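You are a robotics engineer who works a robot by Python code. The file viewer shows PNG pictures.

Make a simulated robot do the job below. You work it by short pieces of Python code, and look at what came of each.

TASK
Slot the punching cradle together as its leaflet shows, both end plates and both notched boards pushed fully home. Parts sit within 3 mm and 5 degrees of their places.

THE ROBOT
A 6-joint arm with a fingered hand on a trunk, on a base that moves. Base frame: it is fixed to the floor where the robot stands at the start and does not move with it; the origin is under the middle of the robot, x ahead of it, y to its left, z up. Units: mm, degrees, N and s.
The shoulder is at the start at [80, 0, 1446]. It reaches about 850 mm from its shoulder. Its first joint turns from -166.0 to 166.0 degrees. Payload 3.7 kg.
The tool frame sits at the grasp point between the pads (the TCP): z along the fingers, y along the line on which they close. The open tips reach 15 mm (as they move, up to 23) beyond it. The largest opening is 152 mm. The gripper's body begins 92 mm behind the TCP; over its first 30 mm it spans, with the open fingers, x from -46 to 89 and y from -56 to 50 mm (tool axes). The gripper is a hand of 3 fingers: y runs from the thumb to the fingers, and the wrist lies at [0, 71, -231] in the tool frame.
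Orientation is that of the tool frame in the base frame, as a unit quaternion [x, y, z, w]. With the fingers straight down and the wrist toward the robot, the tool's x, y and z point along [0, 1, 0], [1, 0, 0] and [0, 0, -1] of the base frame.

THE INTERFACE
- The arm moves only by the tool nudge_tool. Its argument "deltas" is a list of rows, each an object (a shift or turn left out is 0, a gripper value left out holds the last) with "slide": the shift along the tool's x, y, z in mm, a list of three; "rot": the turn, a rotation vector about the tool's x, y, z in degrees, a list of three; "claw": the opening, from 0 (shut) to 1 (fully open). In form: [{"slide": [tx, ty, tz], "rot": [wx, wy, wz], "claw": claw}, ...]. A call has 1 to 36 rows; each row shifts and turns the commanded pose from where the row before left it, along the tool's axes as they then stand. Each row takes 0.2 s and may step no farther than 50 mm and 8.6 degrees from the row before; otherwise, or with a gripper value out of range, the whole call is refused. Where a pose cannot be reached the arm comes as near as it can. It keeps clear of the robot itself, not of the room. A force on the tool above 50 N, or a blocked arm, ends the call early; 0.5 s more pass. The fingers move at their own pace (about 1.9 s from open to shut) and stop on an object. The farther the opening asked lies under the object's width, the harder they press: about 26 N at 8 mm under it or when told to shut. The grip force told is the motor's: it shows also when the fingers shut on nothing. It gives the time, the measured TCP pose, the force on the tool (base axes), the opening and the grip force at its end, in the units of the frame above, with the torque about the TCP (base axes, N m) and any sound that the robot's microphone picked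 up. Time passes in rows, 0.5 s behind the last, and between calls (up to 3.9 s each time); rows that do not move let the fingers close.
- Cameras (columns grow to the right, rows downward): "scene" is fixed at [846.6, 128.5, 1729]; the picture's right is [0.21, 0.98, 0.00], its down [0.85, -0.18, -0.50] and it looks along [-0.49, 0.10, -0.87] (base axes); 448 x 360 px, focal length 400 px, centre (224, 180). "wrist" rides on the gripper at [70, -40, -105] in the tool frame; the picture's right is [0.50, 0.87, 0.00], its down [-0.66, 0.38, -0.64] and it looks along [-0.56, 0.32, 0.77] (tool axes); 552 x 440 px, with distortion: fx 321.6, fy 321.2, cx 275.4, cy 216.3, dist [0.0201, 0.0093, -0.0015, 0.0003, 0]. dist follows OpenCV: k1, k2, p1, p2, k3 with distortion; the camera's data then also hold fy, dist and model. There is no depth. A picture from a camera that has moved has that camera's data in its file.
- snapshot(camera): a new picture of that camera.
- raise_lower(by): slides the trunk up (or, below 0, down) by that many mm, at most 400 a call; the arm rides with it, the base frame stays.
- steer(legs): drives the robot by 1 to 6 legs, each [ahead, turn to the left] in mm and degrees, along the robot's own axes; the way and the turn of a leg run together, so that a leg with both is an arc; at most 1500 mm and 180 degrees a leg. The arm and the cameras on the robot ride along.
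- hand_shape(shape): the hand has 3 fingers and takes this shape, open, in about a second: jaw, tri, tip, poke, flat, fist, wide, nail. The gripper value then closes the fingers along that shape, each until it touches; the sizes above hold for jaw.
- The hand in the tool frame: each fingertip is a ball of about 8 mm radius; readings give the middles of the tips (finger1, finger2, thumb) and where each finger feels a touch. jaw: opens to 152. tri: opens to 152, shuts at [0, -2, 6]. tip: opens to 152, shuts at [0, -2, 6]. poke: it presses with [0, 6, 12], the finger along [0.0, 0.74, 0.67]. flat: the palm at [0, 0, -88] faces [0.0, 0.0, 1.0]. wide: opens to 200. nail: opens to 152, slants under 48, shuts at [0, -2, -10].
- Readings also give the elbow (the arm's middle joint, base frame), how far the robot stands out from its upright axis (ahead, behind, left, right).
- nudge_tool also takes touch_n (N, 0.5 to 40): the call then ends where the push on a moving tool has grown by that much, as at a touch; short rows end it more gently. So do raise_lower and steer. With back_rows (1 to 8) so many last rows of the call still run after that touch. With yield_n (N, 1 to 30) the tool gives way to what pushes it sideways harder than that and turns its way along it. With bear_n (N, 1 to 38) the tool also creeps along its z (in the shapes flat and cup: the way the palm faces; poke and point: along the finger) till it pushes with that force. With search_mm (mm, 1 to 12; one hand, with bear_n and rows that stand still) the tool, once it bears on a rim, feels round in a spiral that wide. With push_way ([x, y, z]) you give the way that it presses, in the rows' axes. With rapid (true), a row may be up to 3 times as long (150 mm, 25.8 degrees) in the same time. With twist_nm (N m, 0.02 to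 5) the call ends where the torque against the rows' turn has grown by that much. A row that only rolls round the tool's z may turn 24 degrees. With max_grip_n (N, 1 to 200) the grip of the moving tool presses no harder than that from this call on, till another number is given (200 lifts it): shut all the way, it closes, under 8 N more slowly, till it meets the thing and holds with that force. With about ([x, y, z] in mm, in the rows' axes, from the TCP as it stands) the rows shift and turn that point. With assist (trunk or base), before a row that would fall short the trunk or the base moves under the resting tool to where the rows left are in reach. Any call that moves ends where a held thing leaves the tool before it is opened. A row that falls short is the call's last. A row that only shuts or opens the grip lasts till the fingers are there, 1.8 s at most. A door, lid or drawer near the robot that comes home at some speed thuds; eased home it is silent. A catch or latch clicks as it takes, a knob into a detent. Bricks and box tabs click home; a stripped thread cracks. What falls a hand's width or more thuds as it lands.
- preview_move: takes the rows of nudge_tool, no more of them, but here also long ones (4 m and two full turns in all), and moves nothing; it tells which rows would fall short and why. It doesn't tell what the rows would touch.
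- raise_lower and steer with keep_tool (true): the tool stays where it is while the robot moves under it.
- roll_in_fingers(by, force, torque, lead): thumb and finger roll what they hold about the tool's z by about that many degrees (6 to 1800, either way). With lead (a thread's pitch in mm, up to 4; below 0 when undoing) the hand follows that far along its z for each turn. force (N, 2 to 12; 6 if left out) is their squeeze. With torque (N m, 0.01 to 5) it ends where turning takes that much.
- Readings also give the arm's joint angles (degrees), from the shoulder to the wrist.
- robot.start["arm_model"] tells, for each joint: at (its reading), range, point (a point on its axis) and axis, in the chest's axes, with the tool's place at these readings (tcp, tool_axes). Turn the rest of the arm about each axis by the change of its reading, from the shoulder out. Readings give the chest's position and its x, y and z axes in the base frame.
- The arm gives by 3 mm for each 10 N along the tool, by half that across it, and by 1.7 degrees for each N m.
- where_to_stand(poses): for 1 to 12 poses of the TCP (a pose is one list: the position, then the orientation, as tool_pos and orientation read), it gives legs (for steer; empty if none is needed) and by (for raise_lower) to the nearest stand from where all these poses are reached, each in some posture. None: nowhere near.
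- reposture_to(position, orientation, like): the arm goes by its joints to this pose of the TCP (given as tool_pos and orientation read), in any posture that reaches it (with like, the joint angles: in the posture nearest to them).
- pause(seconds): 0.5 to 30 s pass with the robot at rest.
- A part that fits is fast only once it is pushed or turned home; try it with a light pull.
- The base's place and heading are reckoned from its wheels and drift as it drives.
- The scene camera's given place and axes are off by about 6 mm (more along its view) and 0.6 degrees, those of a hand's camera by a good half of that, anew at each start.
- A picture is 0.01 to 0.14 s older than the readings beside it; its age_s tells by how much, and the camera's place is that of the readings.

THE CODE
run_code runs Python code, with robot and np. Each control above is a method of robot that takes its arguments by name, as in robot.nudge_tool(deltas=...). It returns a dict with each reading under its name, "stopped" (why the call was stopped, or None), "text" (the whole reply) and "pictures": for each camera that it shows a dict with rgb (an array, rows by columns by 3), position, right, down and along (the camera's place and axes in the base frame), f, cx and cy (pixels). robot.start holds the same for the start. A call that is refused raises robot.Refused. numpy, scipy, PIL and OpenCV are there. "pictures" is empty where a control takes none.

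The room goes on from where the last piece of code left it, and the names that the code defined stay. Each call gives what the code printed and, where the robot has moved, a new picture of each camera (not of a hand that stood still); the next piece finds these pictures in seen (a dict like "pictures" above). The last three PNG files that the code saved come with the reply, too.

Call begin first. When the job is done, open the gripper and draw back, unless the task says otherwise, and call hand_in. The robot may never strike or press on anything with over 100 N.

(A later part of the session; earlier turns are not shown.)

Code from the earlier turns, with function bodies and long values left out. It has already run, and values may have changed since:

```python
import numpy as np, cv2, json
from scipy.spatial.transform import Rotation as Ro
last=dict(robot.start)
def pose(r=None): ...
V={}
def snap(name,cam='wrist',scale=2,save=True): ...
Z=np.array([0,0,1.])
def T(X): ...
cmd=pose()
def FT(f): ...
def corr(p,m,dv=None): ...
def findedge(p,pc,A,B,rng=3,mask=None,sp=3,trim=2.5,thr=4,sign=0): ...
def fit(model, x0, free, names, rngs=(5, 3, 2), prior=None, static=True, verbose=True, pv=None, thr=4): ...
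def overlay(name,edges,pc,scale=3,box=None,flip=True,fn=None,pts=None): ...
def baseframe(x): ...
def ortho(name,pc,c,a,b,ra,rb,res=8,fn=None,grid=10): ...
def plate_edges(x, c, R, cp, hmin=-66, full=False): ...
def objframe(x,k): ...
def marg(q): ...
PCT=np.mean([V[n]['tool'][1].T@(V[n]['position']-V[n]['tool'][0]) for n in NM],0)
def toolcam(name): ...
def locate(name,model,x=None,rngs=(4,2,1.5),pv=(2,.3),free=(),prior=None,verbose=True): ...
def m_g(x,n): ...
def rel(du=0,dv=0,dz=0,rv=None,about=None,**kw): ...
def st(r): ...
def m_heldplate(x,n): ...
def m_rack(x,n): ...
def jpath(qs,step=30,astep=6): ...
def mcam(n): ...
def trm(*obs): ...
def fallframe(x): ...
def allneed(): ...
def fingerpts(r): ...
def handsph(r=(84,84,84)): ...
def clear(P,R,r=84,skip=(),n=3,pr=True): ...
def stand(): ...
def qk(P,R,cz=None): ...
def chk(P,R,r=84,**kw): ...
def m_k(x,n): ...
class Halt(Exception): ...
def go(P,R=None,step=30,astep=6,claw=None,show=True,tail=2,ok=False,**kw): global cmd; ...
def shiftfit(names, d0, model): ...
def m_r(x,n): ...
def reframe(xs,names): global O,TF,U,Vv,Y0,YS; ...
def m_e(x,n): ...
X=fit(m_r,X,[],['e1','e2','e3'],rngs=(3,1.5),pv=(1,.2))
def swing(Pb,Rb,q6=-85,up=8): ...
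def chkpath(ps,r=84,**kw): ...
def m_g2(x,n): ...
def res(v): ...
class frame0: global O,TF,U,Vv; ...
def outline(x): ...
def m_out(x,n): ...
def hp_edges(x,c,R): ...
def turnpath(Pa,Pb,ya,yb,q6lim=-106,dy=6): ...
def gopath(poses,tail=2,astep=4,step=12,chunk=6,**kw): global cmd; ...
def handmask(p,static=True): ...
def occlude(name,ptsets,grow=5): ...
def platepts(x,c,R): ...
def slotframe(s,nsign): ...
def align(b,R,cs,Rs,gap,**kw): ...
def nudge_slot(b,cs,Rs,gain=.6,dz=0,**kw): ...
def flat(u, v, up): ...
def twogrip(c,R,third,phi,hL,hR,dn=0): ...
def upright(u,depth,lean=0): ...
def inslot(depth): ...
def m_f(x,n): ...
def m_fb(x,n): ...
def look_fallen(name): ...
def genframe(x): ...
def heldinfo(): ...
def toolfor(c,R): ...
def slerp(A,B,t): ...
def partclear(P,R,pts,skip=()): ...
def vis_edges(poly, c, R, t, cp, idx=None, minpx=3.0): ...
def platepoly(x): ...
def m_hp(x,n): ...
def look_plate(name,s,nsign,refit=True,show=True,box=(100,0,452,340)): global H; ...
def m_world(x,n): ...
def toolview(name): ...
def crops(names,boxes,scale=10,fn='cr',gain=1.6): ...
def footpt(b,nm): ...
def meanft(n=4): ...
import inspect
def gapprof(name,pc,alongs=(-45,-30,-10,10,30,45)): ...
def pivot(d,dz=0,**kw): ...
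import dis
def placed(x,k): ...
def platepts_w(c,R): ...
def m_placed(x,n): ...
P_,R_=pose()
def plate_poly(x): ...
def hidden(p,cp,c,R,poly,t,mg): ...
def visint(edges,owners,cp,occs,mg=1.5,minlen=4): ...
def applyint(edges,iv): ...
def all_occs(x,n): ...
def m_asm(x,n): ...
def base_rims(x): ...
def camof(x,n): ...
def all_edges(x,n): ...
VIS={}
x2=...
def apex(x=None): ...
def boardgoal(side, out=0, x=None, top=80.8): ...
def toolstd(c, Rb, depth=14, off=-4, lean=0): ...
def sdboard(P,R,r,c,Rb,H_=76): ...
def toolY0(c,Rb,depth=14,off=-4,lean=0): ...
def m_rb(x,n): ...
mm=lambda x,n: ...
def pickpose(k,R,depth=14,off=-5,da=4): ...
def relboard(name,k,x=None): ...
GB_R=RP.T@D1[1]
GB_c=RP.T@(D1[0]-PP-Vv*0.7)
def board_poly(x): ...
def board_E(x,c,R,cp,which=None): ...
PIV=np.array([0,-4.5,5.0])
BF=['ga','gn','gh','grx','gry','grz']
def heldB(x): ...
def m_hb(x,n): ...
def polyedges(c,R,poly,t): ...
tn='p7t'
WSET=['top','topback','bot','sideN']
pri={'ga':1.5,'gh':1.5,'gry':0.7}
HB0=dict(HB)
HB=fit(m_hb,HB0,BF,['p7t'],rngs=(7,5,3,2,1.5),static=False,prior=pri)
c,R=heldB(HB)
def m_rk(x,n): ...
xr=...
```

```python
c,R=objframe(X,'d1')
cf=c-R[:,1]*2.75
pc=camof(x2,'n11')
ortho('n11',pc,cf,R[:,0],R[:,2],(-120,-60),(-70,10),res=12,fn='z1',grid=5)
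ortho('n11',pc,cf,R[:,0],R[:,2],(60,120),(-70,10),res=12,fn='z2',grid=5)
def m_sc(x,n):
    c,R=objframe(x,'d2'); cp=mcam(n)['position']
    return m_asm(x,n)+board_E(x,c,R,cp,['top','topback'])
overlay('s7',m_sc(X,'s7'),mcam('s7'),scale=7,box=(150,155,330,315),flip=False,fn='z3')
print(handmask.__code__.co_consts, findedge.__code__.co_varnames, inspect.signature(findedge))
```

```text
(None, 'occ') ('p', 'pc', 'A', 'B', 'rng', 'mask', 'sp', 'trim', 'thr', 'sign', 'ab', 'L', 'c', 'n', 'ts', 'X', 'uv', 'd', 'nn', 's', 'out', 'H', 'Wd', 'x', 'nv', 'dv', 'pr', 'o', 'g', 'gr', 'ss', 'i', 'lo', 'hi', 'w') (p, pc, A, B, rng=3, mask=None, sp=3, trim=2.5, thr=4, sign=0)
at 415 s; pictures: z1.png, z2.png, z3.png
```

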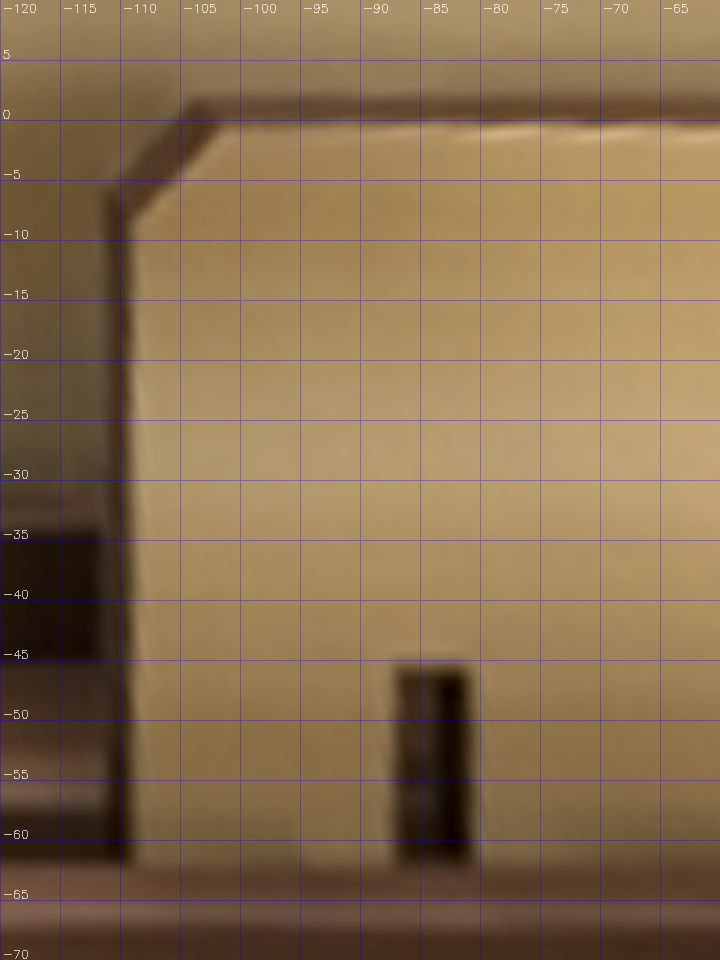

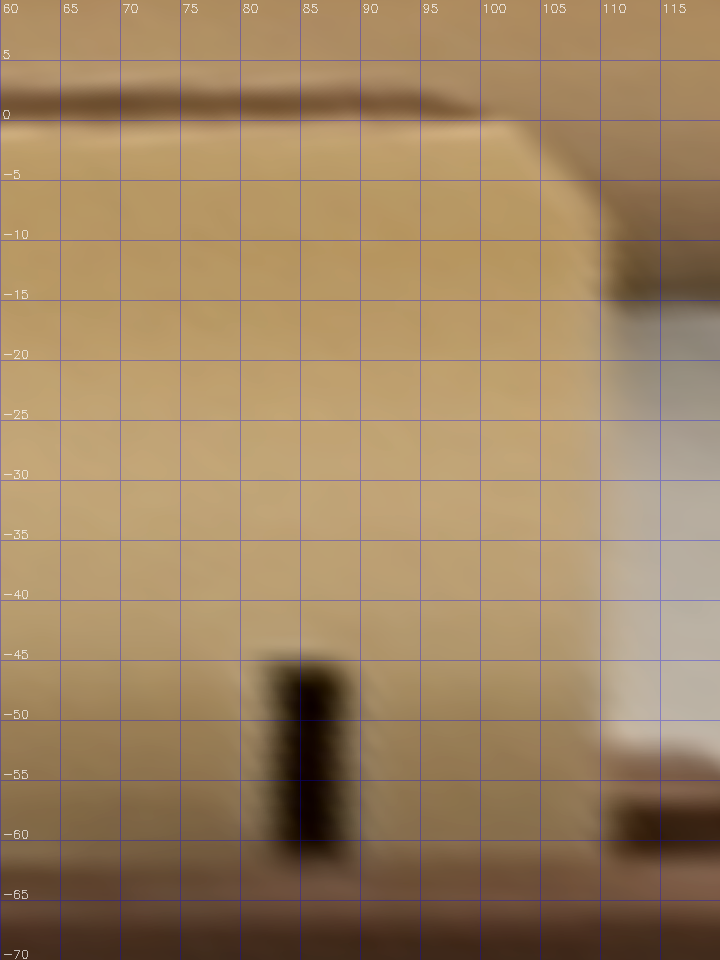

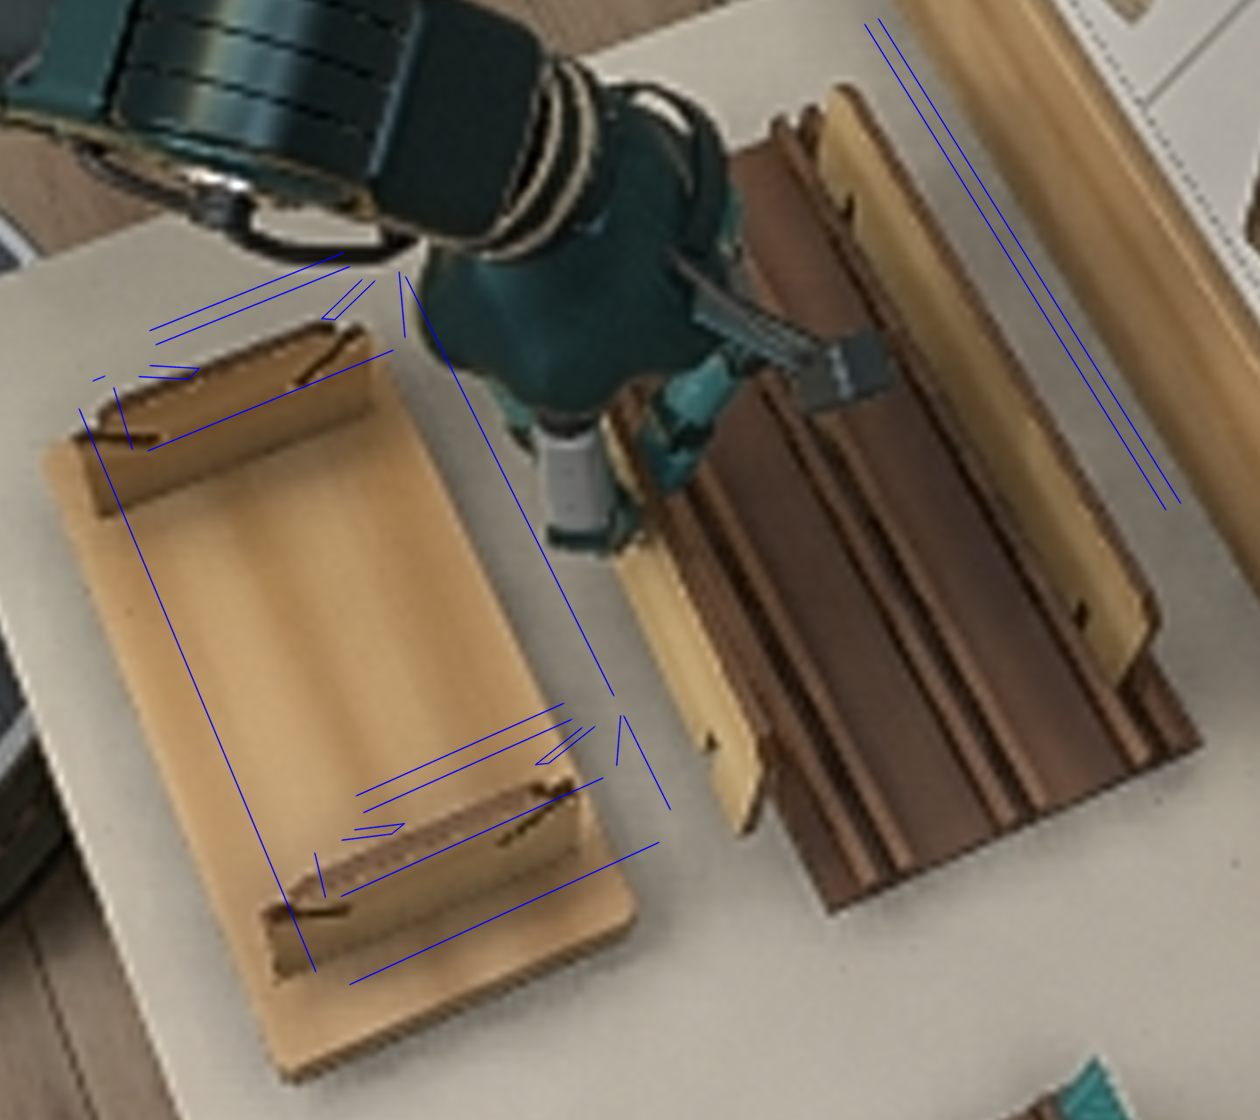

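```python
X.update(nt=45.2,dc=8.0,nw=6.4,dl=219.3,dt=5.5)
p0=V['s7']
SC0={k:np.array(p0[k],float) for k in ('position','right','down','along')}
SC=dict(SC0); SC['position']=SC0['position']+SC0['right']*5.3*950/400-SC0['down']*10.3*950/400
def scenefix(n):
    V[n].update({k:v.copy() for k,v in SC.items()}); VIS.pop(n,None)
scenefix('s7')
def m_sc(x,n):
    c,R=objframe(x,'d2'); cp=mcam(n)['position']
    E=[e for e in m_asm(x,n) if e[2] in ('rim','foot','side')]
    c0,R0=baseframe(x)
    for k in ('qn','qf'):
        cc,RR=placed(x,k); 
        if k=='qf': E+=[e for e in plate_edges(x,cc,RR,cp) if e[2] in ('top','topback')]
        else: E+=[e for e in plate_edges(x,cc,RR,cp) if e[2] in ('topback',)]
    return E+board_E(x,c,R,cp,['top','topback'])
for it in range(2):
    xs=fit(m_sc,X,[],['s7'],rngs=(2.5,1.5,1.2) if it==0 else (1.2,1.0),pv=(15,1.0),static=False)
    dv=np.array([xs['s7_%d'%i] for i in range(6)]); print(dv)
    pc=corr(V['s7'],np.zeros(6),dv); SC={k:np.array(pc[k]) for k in SC0}; scenefix('s7')
c,R=heldB(HB); P_,R_=V['s7']['pose'] if 'pose' in V['s7'] else pose()
cw,Rw=P_+R_@c,R_@R
overlay('s7',m_sc(X,'s7')+polyedges(cw,Rw,board_poly(X),-2.75),mcam('s7'),scale=7,box=(150,155,330,315),flip=False,fn='z3')
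print(list(V['s7'].keys()))
```

```text
Traceback (most recent call last):
  File "code135", line 18, in <module>
    xs=fit(m_sc,X,[],['s7'],rngs=(2.5,1.5,1.2) if it==0 else (1.2,1.0),pv=(15,1.0),static=False)
  File "code18", line 59, in fit
    if len(uv): obs[n,j]=(undist(V[n],uv),uv,e[2])
                          ~~~~~~^^^^^^^^^
  File "code18", line 39, in undist
    K=np.array([[p['f'],0,p['cx']],[0,p['fy'],p['cy']],[0,0,1]])
                                      ~^^^^^^
KeyError: 'fy'
at 415 s; pictures: none, as the robot has not moved
```

```python
def scenefix(n):
    V[n].update({k:v.copy() for k,v in SC.items()}); VIS.pop(n,None)
    V[n].setdefault('fy',V[n]['f']); V[n].setdefault('dist',np.zeros(5))
scenefix('s7'); print(list(V['s7'].keys()))
for it in range(2):
    xs=fit(m_sc,X,[],['s7'],rngs=(2.5,1.5,1.2) if it==0 else (1.2,1.0),pv=(15,1.0),static=False)
    dv=np.array([xs['s7_%d'%i] for i in range(6)]); print(dv)
    pc=corr(V['s7'],np.zeros(6),dv); SC={k:np.array(pc[k]) for k in SC0}; scenefix('s7')
c,R=heldB(HB); P_,R_=pose()
cw,Rw=P_+R_@c,R_@R
overlay('s7',m_sc(X,'s7')+polyedges(cw,Rw,board_poly(X),-2.75),mcam('s7'),scale=7,box=(150,155,330,315),flip=False,fn='z3')
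```

```text
['position', 'right', 'down', 'along', 'f', 'cx', 'cy', 'age_s', 'rgb', 'tool', 'g', 'fy', 'dist']
{}
mad {'s7': 0.09}
[  8.21  11.18 -14.19  -0.37   0.77   1.04]
{}
mad {'s7': 0.09}
[ 0.34  0.33 -0.25 -0.01  0.02  0.02]
at 415 s; pictures: z3.png
```

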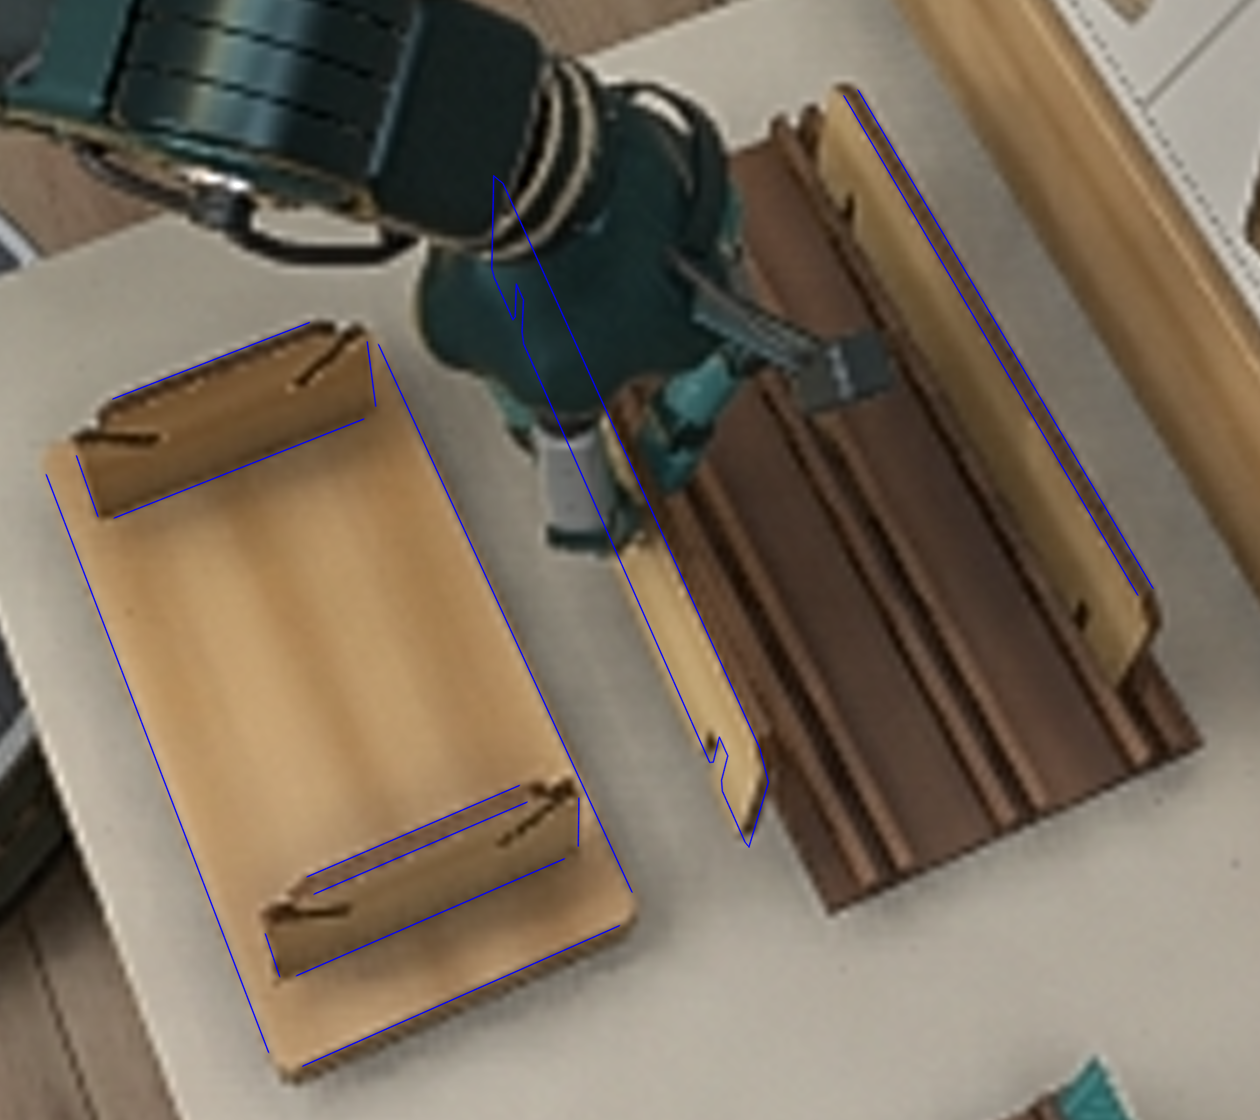

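```python
for k in ('nt','dc','nw','dl','dt'): HB[k]=X[k]
def truetool(x,n):
    pc=camof(x,n); tc=toolcam(n)
    Rw=np.stack([pc['right'],pc['down'],pc['along']],1); Rc=np.stack([tc['right'],tc['down'],tc['along']],1)
    Rt=Rw@Rc.T
    return pc['position']-Rt@tc['position'],Rt
def boardW(x,n):
    Pt,Rt=truetool(x,n); c,R=heldB(x); return Pt+Rt@c,Rt@R
def clipE(E,c,R,amin,amax):
    out=[]
    for e in E:
        a0=(e[0]-c)@R[:,0]; a1=(e[1]-c)@R[:,0]
        if abs(a1-a0)<20:
            if amin<a0<amax: out.append(e)
        else:
            t0=np.clip((amin-a0)/(a1-a0),0,1); t1=np.clip((amax-a0)/(a1-a0),0,1)
            out.append((e[0]+(e[1]-e[0])*t0,e[0]+(e[1]-e[0])*t1)+tuple(e[2:]))
    return out
PLACED={}   # boards already seated: key -> frame function
def jointmodel(wn,sn,wset,sset,arange=(35,120),asm_skip=()):
    cache={}
    def m(x,n):
        cw,Rw=boardW(x,wn); cp=mcam(n)['position']
        if n==wn:
            E,Ow=all_edges(x,n); keep=[i for i,(e,o) in enumerate(zip(E,Ow)) if (o,e[2]) not in asm_skip]
            E=[E[i] for i in keep]; Ow=[Ow[i] for i in keep]
            e=board_E(x,cw,Rw,cp,wset)
        else:
            E,Ow=[],[]
            e=clipE(board_E(x,cw,Rw,cp,sset),cw,Rw,*arange)
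        E=E+e; Ow=Ow+['held']*len(e)
        if n not in cache:
            oc=all_occs(x,n); oc['held']=(cw,Rw,board_poly(x),x['dt'])
            for k,fr in PLACED.items(): oc[k]=fr+(board_poly(x),x['dt'])
            cache[n]=visint(E,Ow,cp,oc,mg=2.0 if n==wn else 3.5,minlen=4)
        return applyint(E,cache[n])
    return m
def jointfit(wn,sn,x0,wset,sset,pri,rngs=(4,2.5,1.5,1.2),free=(),arange=(35,120),asm_skip=(),show=True):
    x=dict(X); x.update({k:x0[k] for k in BF+['dt','dh']})
    for n in (wn,sn):
        if n:
            for i in range(6): x[n+'_%d'%i]=0.0
    m=jointmodel(wn,sn,wset,sset,arange,asm_skip)
    pr=dict(pri); pr.update({wn+'_%d'%i:(2.0 if i<3 else 0.3) for i in range(6)})
    y=fit(m,x,BF+list(free)+[wn+'_%d'%i for i in range(6)],[n for n in (wn,sn) if n],rngs=rngs,static=False,prior=pr,pv=(2,0.3) if sn is None else None)
    return y,m
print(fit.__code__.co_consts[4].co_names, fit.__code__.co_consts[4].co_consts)
dis.dis(fit.__code__.co_consts[4])
```

```text
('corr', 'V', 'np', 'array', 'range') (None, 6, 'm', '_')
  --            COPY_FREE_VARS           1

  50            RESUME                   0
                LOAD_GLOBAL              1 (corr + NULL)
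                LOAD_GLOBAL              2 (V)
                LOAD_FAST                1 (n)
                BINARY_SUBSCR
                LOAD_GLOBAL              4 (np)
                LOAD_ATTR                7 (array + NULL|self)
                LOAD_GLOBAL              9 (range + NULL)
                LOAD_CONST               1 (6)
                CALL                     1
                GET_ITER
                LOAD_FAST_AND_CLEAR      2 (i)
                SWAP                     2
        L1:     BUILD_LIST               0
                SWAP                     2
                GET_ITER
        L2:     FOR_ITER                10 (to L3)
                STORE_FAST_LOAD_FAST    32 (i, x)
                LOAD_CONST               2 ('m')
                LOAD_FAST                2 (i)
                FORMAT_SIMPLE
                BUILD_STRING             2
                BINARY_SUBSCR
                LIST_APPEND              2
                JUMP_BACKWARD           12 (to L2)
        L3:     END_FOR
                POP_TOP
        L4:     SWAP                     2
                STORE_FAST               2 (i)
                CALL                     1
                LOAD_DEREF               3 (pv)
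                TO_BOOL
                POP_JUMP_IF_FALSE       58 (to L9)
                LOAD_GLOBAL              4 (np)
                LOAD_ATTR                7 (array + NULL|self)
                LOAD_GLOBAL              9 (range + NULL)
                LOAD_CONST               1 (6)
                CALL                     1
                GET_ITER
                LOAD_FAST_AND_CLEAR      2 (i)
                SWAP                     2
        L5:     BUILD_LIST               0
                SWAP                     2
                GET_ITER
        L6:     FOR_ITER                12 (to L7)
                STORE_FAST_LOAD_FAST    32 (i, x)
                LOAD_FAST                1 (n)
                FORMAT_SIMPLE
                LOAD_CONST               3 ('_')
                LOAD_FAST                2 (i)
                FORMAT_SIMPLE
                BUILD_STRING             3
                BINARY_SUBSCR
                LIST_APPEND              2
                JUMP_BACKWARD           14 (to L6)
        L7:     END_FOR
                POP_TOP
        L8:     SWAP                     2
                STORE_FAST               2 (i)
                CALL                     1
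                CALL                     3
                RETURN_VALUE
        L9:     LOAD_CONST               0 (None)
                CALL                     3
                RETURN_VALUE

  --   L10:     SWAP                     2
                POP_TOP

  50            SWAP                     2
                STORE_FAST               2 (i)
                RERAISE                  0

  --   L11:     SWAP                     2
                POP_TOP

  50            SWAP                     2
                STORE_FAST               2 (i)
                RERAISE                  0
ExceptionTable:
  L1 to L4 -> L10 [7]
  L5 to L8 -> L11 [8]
at 415 s; pictures: none, as the robot has not moved
```

```python
from scipy.optimize import least_squares
def rays(p,uv):
    K=np.array([[p['f'],0,p['cx']],[0,p.get('fy',p['f']),p['cy']],[0,0,1.]])
    q=cv2.undistortPoints(np.asarray(uv,np.float64).reshape(-1,1,2),K,np.array(p.get('dist',np.zeros(5)),float)).reshape(-1,2)
    return np.c_[q,np.ones(len(q))]
def fit2(model,x0,prior,names,rngs,sig=0.25,thr=4,verbose=True,mean=None):
    x=dict(x0); free=list(prior); xp={k:(mean or {}).get(k,x0[k]) for k in free}
    masks={n:handmask(V[n]) for n in names}
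    for rng in rngs:
        obs={}
        for n in names:
            pc=camof(x,n); r_=rng if 'wrist' in V[n].get('cam','wrist' if V[n]['rgb'].shape[1]>500 else 's') else max(1.0,rng*0.5)
            for j,e in enumerate(model(x,n)):
                uv=findedge(V[n],pc,e[0],e[1],rng=r_,mask=masks[n],thr=thr,sp=3 if V[n]['rgb'].shape[1]>500 else 1.5,trim=2.5 if V[n]['rgb'].shape[1]>500 else 0.5)
                if len(uv): obs[n,j]=(rays(V[n],uv),np.array(uv),e[2])
        def res(v,detail=False):
            y=dict(x); y.update(zip(free,v)); r=[]; det={}
            for n in names:
                pc=camof(y,n); Rc=np.stack([pc['right'],pc['down'],pc['along']],1); E=model(y,n)
                for j,e in enumerate(E):
                    if (n,j) in obs:
                        nn=np.cross(Rc.T@(e[0]-pc['position']),Rc.T@(e[1]-pc['position']))
                        d=obs[n,j][0]@nn/np.hypot(nn[0],nn[1])*V[n]['f']
                        if detail: det[n,j]=(obs[n,j][2],len(d),round(float(np.median(d)),2))
                        d=d/sig; d=np.sign(d)*np.sqrt(2*np.log1p(d*d/2))   # robust
                        r.append(d*min(1,np.sqrt(4/len(d))))
            if detail: return det
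            r.append(np.array([(y[k]-xp[k])/prior[k] for k in free]))
            return np.concatenate(r)
        s=least_squares(res,[x[k] for k in free],max_nfev=20,diff_step=None,x_scale=[prior[k] for k in free])
        x.update(zip(free,s.x))
    sd=np.sqrt(np.diag(np.linalg.pinv(s.jac.T@s.jac)))
    det=res(s.x,True)
    if verbose:
        print({k:'%.2f±%.2f'%(x[k],d) for k,d in zip(free,sd)})
        for n in names: print(n,[v for k,v in det.items() if k[0]==n])
    fit2.obs=obs; fit2.cov=(free,np.linalg.pinv(s.jac.T@s.jac))
    return x
def jointfit(wn,sn,x0,wset,sset,pri,rngs=(4,2.5,1.5,1.2),arange=(35,120),asm_skip=(),mean=None,verbose=True):
    x=dict(X); x.update({k:x0[k] for k in BF+['dt','dh']})
    for i in range(6): x[wn+'_%d'%i]=0.0
    m=jointmodel(wn,sn,wset,sset,arange,asm_skip)
    pr=dict(pri); pr.update({wn+'_%d'%i:(2.0 if i<3 else 0.3) for i in range(6)})
    y=fit2(m,x,pr,[n for n in (wn,sn) if n],rngs,mean=mean,verbose=verbose)
    return y,m
HB.update(ga=0.6,gh=0,gry=0,gn=0.7,dt=5.6)
HB=fit(m_hb,HB,['gn','grx','grz','dt'],['p7t'],rngs=(4,3,2,1.5),static=False)
WSET=['top','topback','bot','sideN','endN','nAN','boN']
y,m=jointfit('p7','s7',HB,WSET,['top','bot','sideF','sidebF','boF'],dict(ga=1.5,gh=1.5,gn=1.5,grx=2,gry=0.7,grz=2,dt=0.15,dh=0.5))
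overlay('p7',m(y,'p7'),camof(y,'p7'),scale=3,box=(120,0,552,400),flip=False)
cw,Rw=boardW(y,'p7')
overlay('s7',polyedges(cw,Rw,board_poly(y),-2.75),mcam('s7'),scale=12,box=(225,215,285,285),flip=False,fn='z3')
```

```text
{'gn': '0.65±0.03', 'grx': '-1.19±0.05', 'grz': '-1.59±0.02', 'dt': '5.68±0.06'}
mad {'p7t': 0.41}
{'ga': '0.62±0.45', 'gh': '-0.06±0.30', 'gn': '0.77±0.08', 'grx': '-1.38±0.07', 'gry': '0.57±0.24', 'grz': '-1.62±0.05', 'dt': '5.78±0.08', 'dh': '74.49±0.41', 'p7_0': '1.34±0.36', 'p7_1': '-1.40±0.26', 'p7_2': '0.31±0.20', 'p7_3': '-0.17±0.08', 'p7_4': '0.41±0.07', 'p7_5': '-0.21±0.06'}
p7 [('sup', 2, 0.31), ('sbot', 2, -0.16), ('sup', 10, -0.4), ('slo', 10, 0.04), ('side', 17, -0.45), ('top', 28, 0.03), ('topback', 18, -0.04), ('foot', 23, 0.04), ('side', 16, -0.61), ('rim', 55, -0.32), ('rim', 24, 0.17), ('rim', 13, 0.1), ('rim', 1, -0.83), ('top', 121, 0.02), ('topback', 129, 0.34), ('bot', 53, 0.07), ('sideN', 15, 0.05), ('endN', 2, 0.08), ('nAN', 5, -0.27), ('boN', 3, 0.06)]
s7 [('top', 19, -0.47), ('bot', 10, 0.19), ('sideF', 5, -0.02), ('boF', 1, -0.17), ('sidebF', 1, 0.06)]
at 415 s; pictures: p7o.png, z3.png
```

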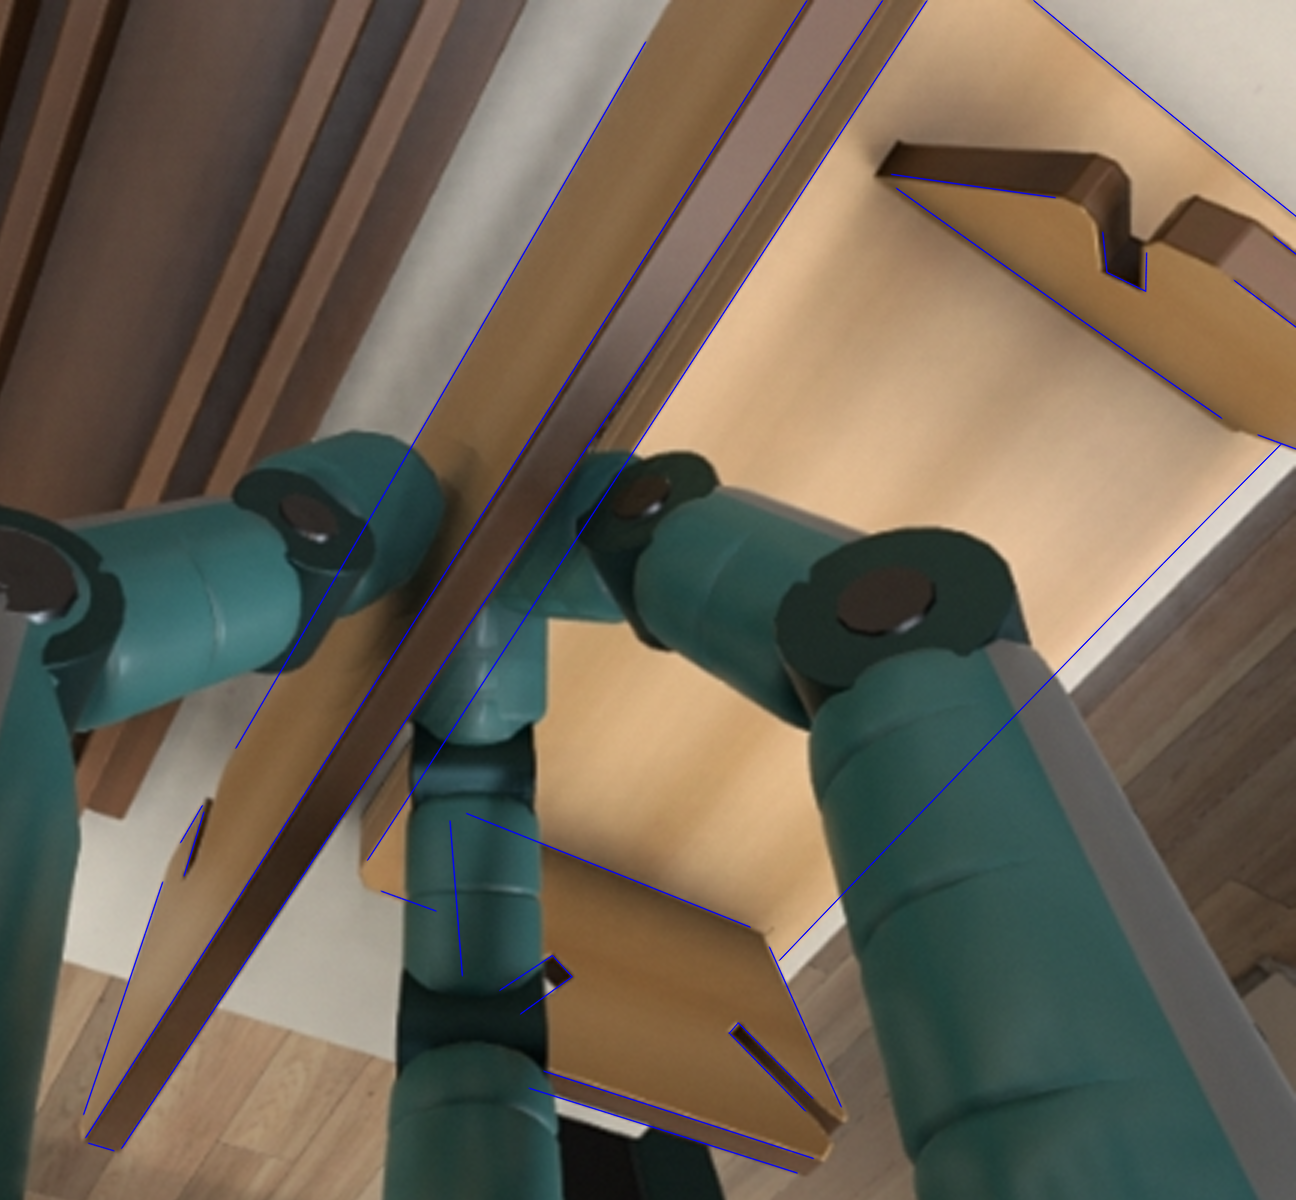

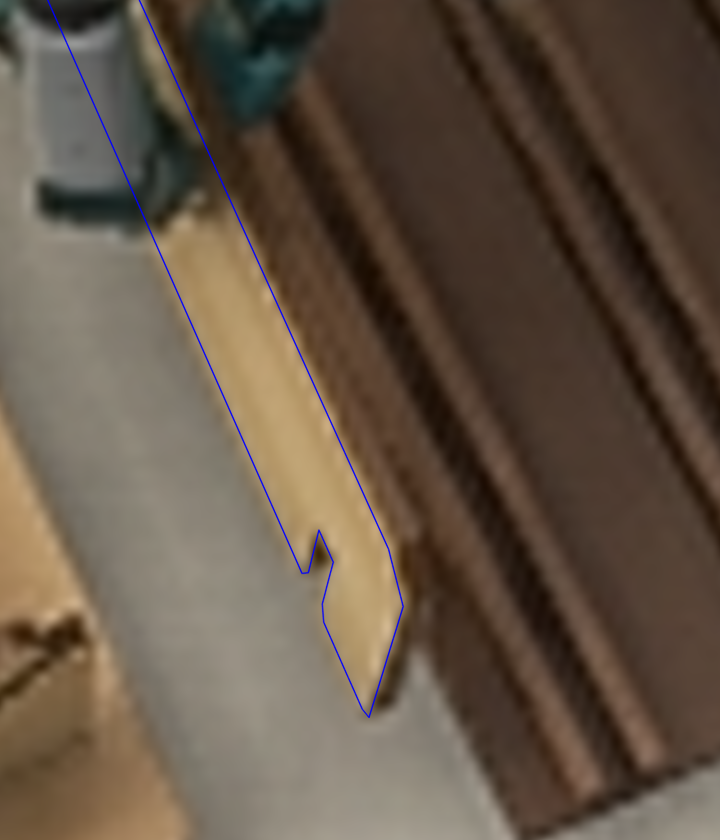

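```python
HB.update({k:y[k] for k in BF+['dt','dh']}); X['dt']=5.65; HB['dt']=5.7
TOP=34.3+45.2
def toolforB(c,Rb,x=None):
    ch,Rh=heldB(x or HB); R=Rb@Rh.T; return c-R@ch,R
def bdist(c,R):
    # least distance from board outline points to the two plates
    pl=board_poly(X); best=1e9
    for k in ('qn','qf'):
        cp_,Rp=placed(X,k); pp=plate_poly(X)
        for a in (-95,-85,-75,75,85,95):
            for h in (-74.6,-60,-30,0):
                for y_ in (-2.8,2.8):
                    q=Rp.T@(c+R@np.array([a,y_,h])-cp_)
                    if abs(q[1])<15: best=min(best,-cv2.pointPolygonTest(pp,(float(q[0]),float(q[2])),True))
    return best
P0_,R0_=cmd
P1=P0_+Z*48
P2,R2=toolforB(*boardgoal(1,74,top=TOP))
print(T(P1),T(P2))
ps=[(P0_+Z*48*t,R0_) for t in np.linspace(0,1,7)[1:]]+[(P1+(P2-P1)*t,slerp(R0_,R2,t)) for t in np.linspace(0,1,16)[1:]]
ch,Rh=heldB(HB)
print([round(bdist(P+R@ch,R@Rh)) for P,R in ps])
print([round(marg(qk(P,R))) for P,R in ps])
print([round(clear(P,R,r=12,pr=False)) for P,R in ps])
for out in (74,40,0): chk(*toolforB(*boardgoal(1,out,top=TOP)),r=12)
```

```text
[ -0.34 107.49 969.99] [ -0.87 101.82 961.26]
[48, 48, 48, 48, 48, 49, 46, 42, 39, 36, 33, 30, 27, 25, 23, 21, 19, 18, 17, 16, 16]
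[27, 26, 25, 23, 22, 21, 19, 18, 17, 15, 14, 13, 13, 12, 12, 11, 11, 11, 11, 12, 12]
[52, 57, 62, 68, 72, 78, 78, 78, 78, 78, 78, 78, 78, 78, 78, 78, 78, 78, 78, 79, 79]
q [ -14.   48.    0.   60.   -7. -103.  128.] m 12 clear [(78.6, 'pn', 'f2'), (82.9, 'pf', 'f1'), (83.9, 'leaf2', 'cam')]
q [ -12.   43.    0.   65.   -7. -103.  126.] m 12 clear [(56.8, 'pn', 'f2'), (62.4, 'pf', 'f1'), (75.1, 'base', 'th')]
q [ -10.   38.    0.   69.   -7. -101.  124.] m 14 clear [(38.4, 'pn', 'f2'), (43.3, 'base', 'th'), (46.3, 'pf', 'f1')]
at 415 s; pictures: none, as the robot has not moved
```

```python
gopath(ps,astep=3.2,step=9,chunk=7)
print(meanft(1),last.get('touch'))
def lookB(wn,side,x0=None,pri=None,sset=('top','topback','bot','sideF','sidebF','boF','nAF','nBF','nTF'),show=True,wset=None,rngs=(4,2.5,1.5,1.2),take=True,arange=(35,120),asm_skip=(),mean=None,verbose=True):
    global HB
    sn=wn+'s'
    if take:
        snap(wn,save=False); snap(sn,cam='scene',save=False); scenefix(sn)
    x0=dict(x0 or HB); tn=toolview(wn)
    x0=fit2(lambda x,n:board_E(x,*heldB(x),PCT,['top','topback','bot']),x0,dict(gn=1,grx=2,grz=2),[tn],(7,4,2),verbose=False) if False else x0
    y,m=jointfit(wn,sn,x0,wset or WSET,list(sset),pri or dict(ga=0.5,gh=0.5,gn=0.7,grx=2,gry=0.5,grz=1.5),rngs=rngs,arange=arange,asm_skip=asm_skip,mean=mean,verbose=verbose)
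    cw,Rw=boardW(y,wn); cg,Rg=boardgoal(side,0,top=TOP)
    for nm,a in (('near',-X['S']/2),('far',X['S']/2)):
        print(nm,'notch top (a,n,out)',np.round(Rg.T@(cw+Rw@np.array([a,0,-X['nt']])-cg)-np.array([a,0,-X['nt']]),2),' bottom',np.round(Rg.T@(cw+Rw@np.array([a,0,-X['dh']])-cg)-np.array([a,0,-X['dh']]),2))
    print('angles (about a,n,h)',np.round(np.degrees(Ro.from_matrix(Rg.T@Rw).as_rotvec()),2))
    if show:
        overlay(wn,m(y,wn),camof(y,wn),scale=3,box=(100,0,500,400),flip=False,fn='z1')
        sg=np.sign((mcam(sn)['position']-cw)@Rw[:,1])
        overlay(sn,polyedges(cw,Rw,board_poly(y),sg*2.8),mcam(sn),scale=8,box=(150,180,290,315),flip=False,fn='z2')
    return y,cw,Rw
y,cw,Rw=lookB('q1',1,rngs=(7,4,2.5,1.5,1.2))
```

```text
[  0. 108. 969.] J [  0.  31.   0.  98.  25. -95. 131.] op 7.2 g 8.6 e 1.0 [[4.2, 0.6, 4.5], [-4.3, -1.3, 5.1], [0.4, -8.0, 6.5]]
[  1. 104. 964.] J [  -8.   39.    0.   83.    8. -103.  129.] op 7.3 g 8.9 e 1.9 [[5.2, -1.0, 4.7], [-3.7, -1.0, 5.0], [0.0, -8.1, 6.4]]
[ -1. 102. 961.] J [ -14.   48.    0.   60.   -7. -103.  128.] op 7.3 g 8.9 e 0.5 [[4.9, -0.3, 4.6], [-3.5, -1.0, 4.6], [0.5, -8.4, 6.4]]
(array([-0.02, -0.14, -0.88]), array([ 0.03, -0.01,  0.02])) [[5.3, 0.4, 5.0], [-4.6, -1.1, 5.6], [-0.2, -7.5, 5.6]]
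{'ga': '1.10±0.30', 'gh': '0.38±0.14', 'gn': '0.58±0.06', 'grx': '-0.80±0.06', 'gry': '0.36±0.15', 'grz': '-2.26±0.04', 'q1_0': '-0.14±0.55', 'q1_1': '-0.46±0.37', 'q1_2': '1.06±0.63', 'q1_3': '0.02±0.17', 'q1_4': '0.35±0.10', 'q1_5': '-0.10±0.10'}
q1 [('slo', 2, 0.38), ('side', 1, 0.08), ('top', 2, 0.04), ('topback', 2, -0.04), ('slo', 2, -0.05), ('sbot', 2, 0.51), ('sup', 2, 0.01), ('side', 2, -0.6), ('top', 7, -0.23), ('topback', 7, 0.06), ('rim', 65, 0.04), ('top', 173, -0.19), ('topback', 120, 0.63), ('bot', 51, 0.0), ('sideN', 15, -0.0), ('endN', 2, -0.01), ('nAN', 5, 0.05), ('boN', 3, 0.05)]
q1s [('top', 20, -0.28), ('topback', 1, 1.1), ('bot', 11, 0.16), ('sideF', 15, -0.2), ('nAF', 4, -0.06), ('nBF', 4, -0.05), ('nTF', 2, -0.12), ('boF', 3, 0.14), ('sidebF', 15, 0.72)]
near notch top (a,n,out) [ 0.89  1.71 74.48]  bottom [ 0.92  2.03 74.48]
far notch top (a,n,out) [ 0.88  0.05 74.68]  bottom [ 0.92  0.36 74.68]
angles (about a,n,h) [ 0.62 -0.07 -0.56]
at 423 s; pictures: scene, wrist, z1.png, z2.png
```

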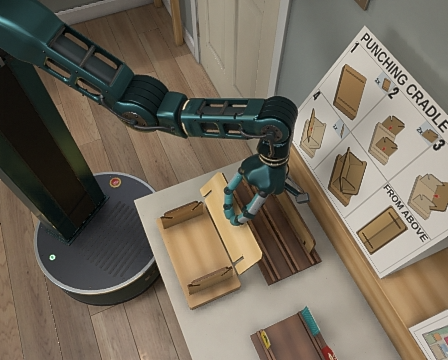

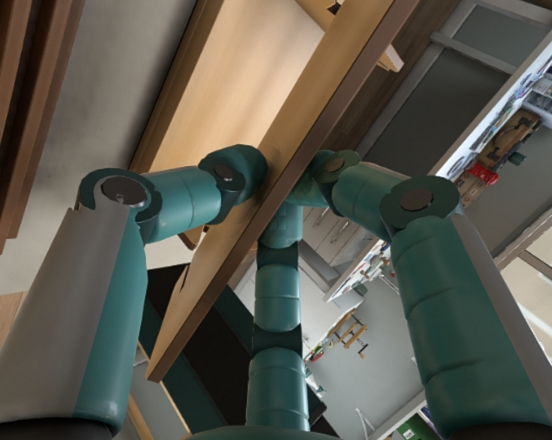

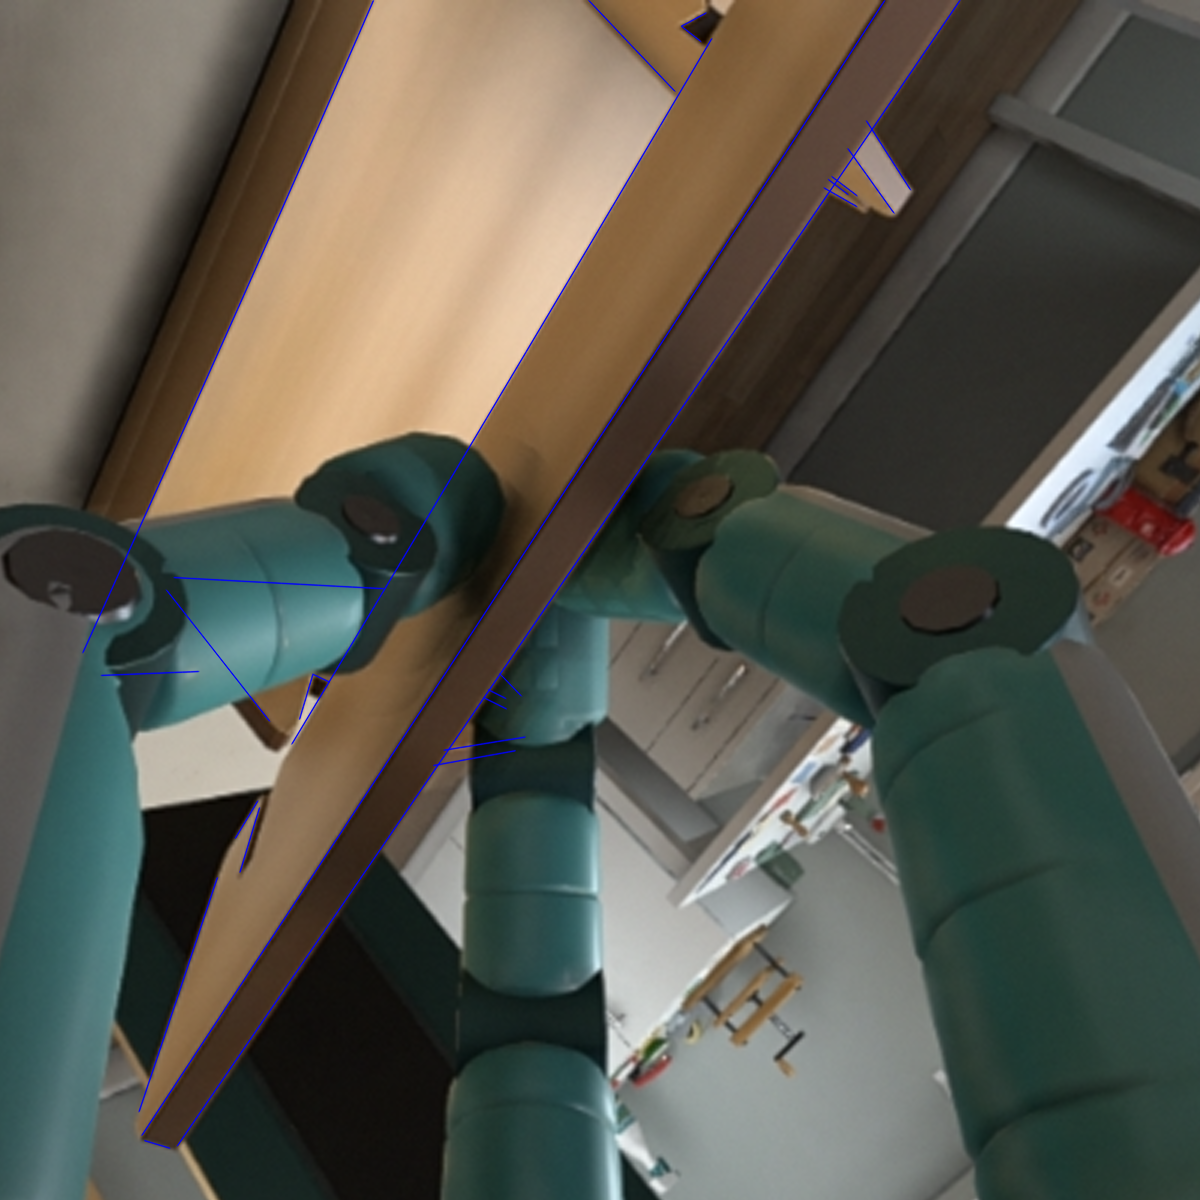

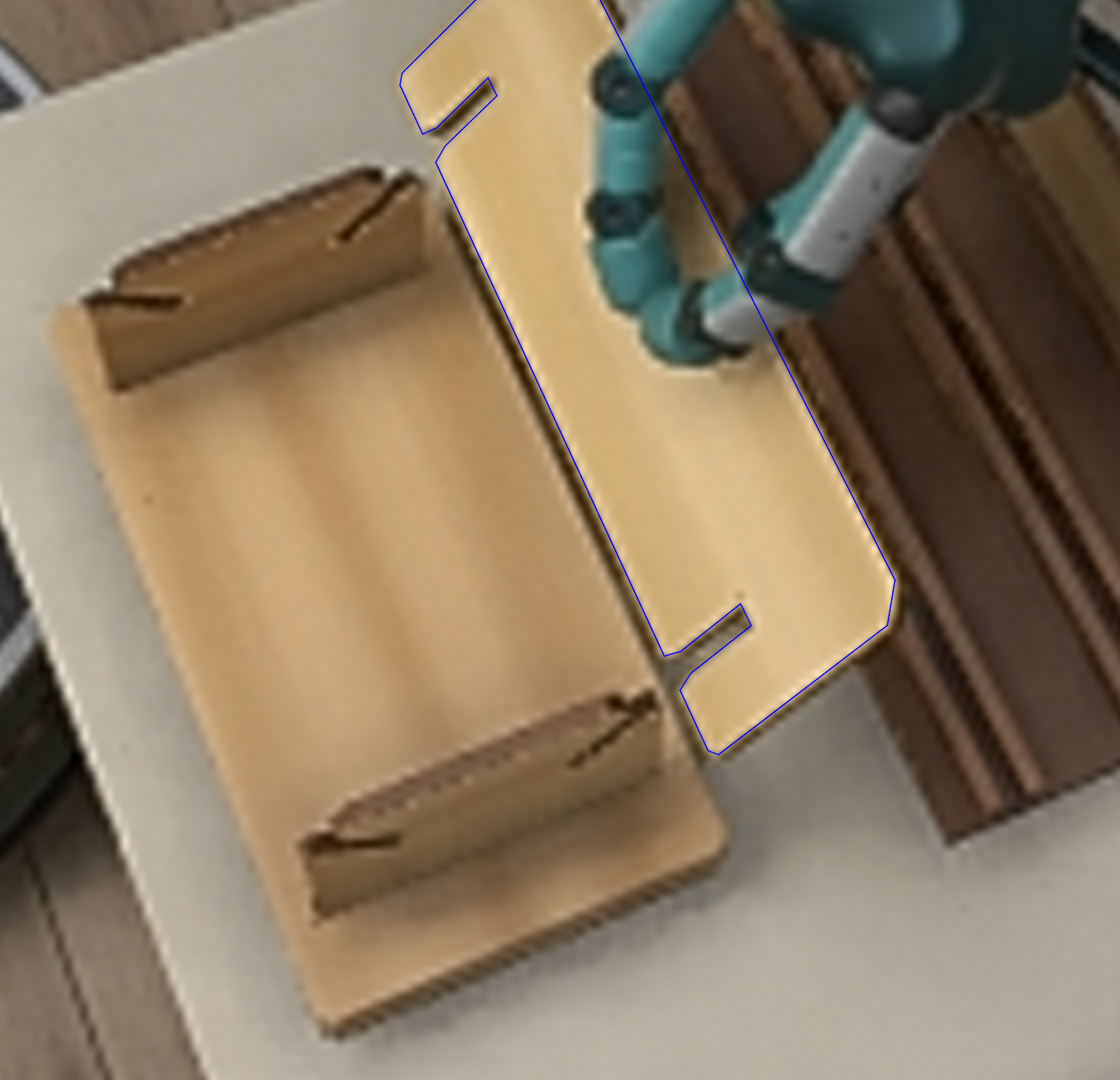

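```python
SSET=('top','bot','sideF','boF','nAF','nBF','nTF','sideN','boN','nAN','nBN','nTN')
y,cw,Rw=lookB('q1',1,x0=y,sset=SSET,take=False,show=False,arange=(-120,120),mean=HB,rngs=(2,1.5,1.2))
HB.update({k:y[k] for k in BF})
def correctB(cw,Rw,side,out,gain=0.8,**kw):
    cg,Rg=boardgoal(side,0,top=TOP)
    cur=(Rg.T@(cw-cg))[2]
    ref=np.array([0,0,-55.])
    pw=cw+Rw@ref; pg=cg+Rg@(ref+np.array([0,0,cur]))
    dR=Ro.from_rotvec(gain*Ro.from_matrix(Rg@Rw.T).as_rotvec()).as_matrix()
    P0_,R0_=cmd; Pm=pose()[0]
    P1=pw+dR@(P0_-pw)+gain*(pg-pw)
    go(P1,dR@R0_,step=2,astep=1,show=False,tail=0,**kw)
    if out is not None: go(P1+Rg[:,2]*(out-cur),dR@R0_,step=kw.pop('step',2),**kw)
correctB(cw,Rw,1,62.5,touch_n=2)
y,cw,Rw=lookB('q2',1,sset=SSET,arange=(-120,120))
```

```text
{'ga': '1.34±0.27', 'gh': '0.48±0.15', 'gn': '0.67±0.06', 'grx': '-0.87±0.06', 'gry': '0.41±0.14', 'grz': '-2.23±0.04', 'q1_0': '-1.18±0.52', 'q1_1': '-0.85±0.38', 'q1_2': '0.64±0.63', 'q1_3': '0.05±0.17', 'q1_4': '-0.02±0.11', 'q1_5': '0.02±0.09'}
q1 [('slo', 2, 0.91), ('side', 1, 0.58), ('top', 2, -0.82), ('slo', 2, 0.01), ('sbot', 2, 0.25), ('sup', 2, -0.22), ('side', 2, -0.22), ('top', 5, -0.32), ('topback', 5, -0.04), ('foot', 10, 0.64), ('rim', 65, -0.03), ('top', 162, -0.1), ('topback', 120, 0.93), ('bot', 51, 0.07), ('sideN', 16, -0.03), ('endN', 2, 0.05), ('nAN', 5, 0.01), ('boN', 3, 0.11)]
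q1s [('top', 35, -0.31), ('bot', 41, 0.07), ('sideN', 13, -0.16), ('nAN', 4, 0.21), ('nBN', 4, 0.61), ('boN', 2, 0.03), ('sideF', 15, -0.25), ('nAF', 4, -0.07), ('nBF', 4, -0.05), ('nTF', 2, -0.14), ('boF', 3, 0.12)]
near notch top (a,n,out) [ 0.81  2.19 73.52]  bottom [ 1.    2.44 73.52]
far notch top (a,n,out) [ 0.8   0.09 74.6 ]  bottom [ 0.99  0.35 74.6 ]
angles (about a,n,h) [ 0.5  -0.37 -0.71]
uvz [ -0.42  92.9  952.5 ] F [-0.08 -0.04 -0.51] T [ 0.01 -0.01  0.  ] op 6.8 g 9.5 err [-0.88  0.29  1.1 ] [0.42 0.06 0.12]  {'touch': [[5.3, -0.4, 4.5], [-3.6, -0.5, 5.3], [-0.5, -8.1, 6.3]]}
{'ga': '1.85±0.30', 'gh': '0.17±0.14', 'gn': '0.65±0.05', 'grx': '-0.23±0.06', 'gry': '0.64±0.14', 'grz': '-2.09±0.04', 'q2_0': '-2.13±0.54', 'q2_1': '-0.54±0.38', 'q2_2': '-0.24±0.67', 'q2_3': '0.09±0.19', 'q2_4': '-0.02±0.10', 'q2_5': '0.05±0.10'}
q2 [('slo', 4, 0.2), ('sbot', 2, -0.01), ('side', 3, 0.18), ('top', 1, 0.33), ('topback', 2, -0.15), ('sbot', 1, 0.81), ('sup', 2, -0.09), ('side', 2, -0.27), ('top', 6, -0.17), ('topback', 7, -0.07), ('foot', 12, 0.7), ('rim', 65, -0.04), ('top', 161, -0.07), ('topback', 120, 1.05), ('bot', 51, 0.07), ('sideN', 15, -0.04), ('endN', 2, -0.01), ('nAN', 5, -0.01), ('boN', 3, 0.16)]
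q2s [('top', 33, -0.24), ('bot', 41, 0.19), ('sideN', 13, -0.1), ('nAN', 4, 0.24), ('nBN', 4, 0.69), ('boN', 2, -0.15), ('sideF', 15, -0.24), ('nAF', 4, -0.06), ('nBF', 4, -0.09), ('nTF', 2, -0.11), ('boF', 3, 0.27)]
near notch top (a,n,out) [ 0.56  0.1  63.51]  bottom [ 0.38  0.37 63.51]
far notch top (a,n,out) [ 0.55  0.36 62.49]  bottom [ 0.37  0.63 62.49]
angles (about a,n,h) [0.52 0.35 0.09]
at 426 s; pictures: scene, wrist, z1.png, z2.png
```

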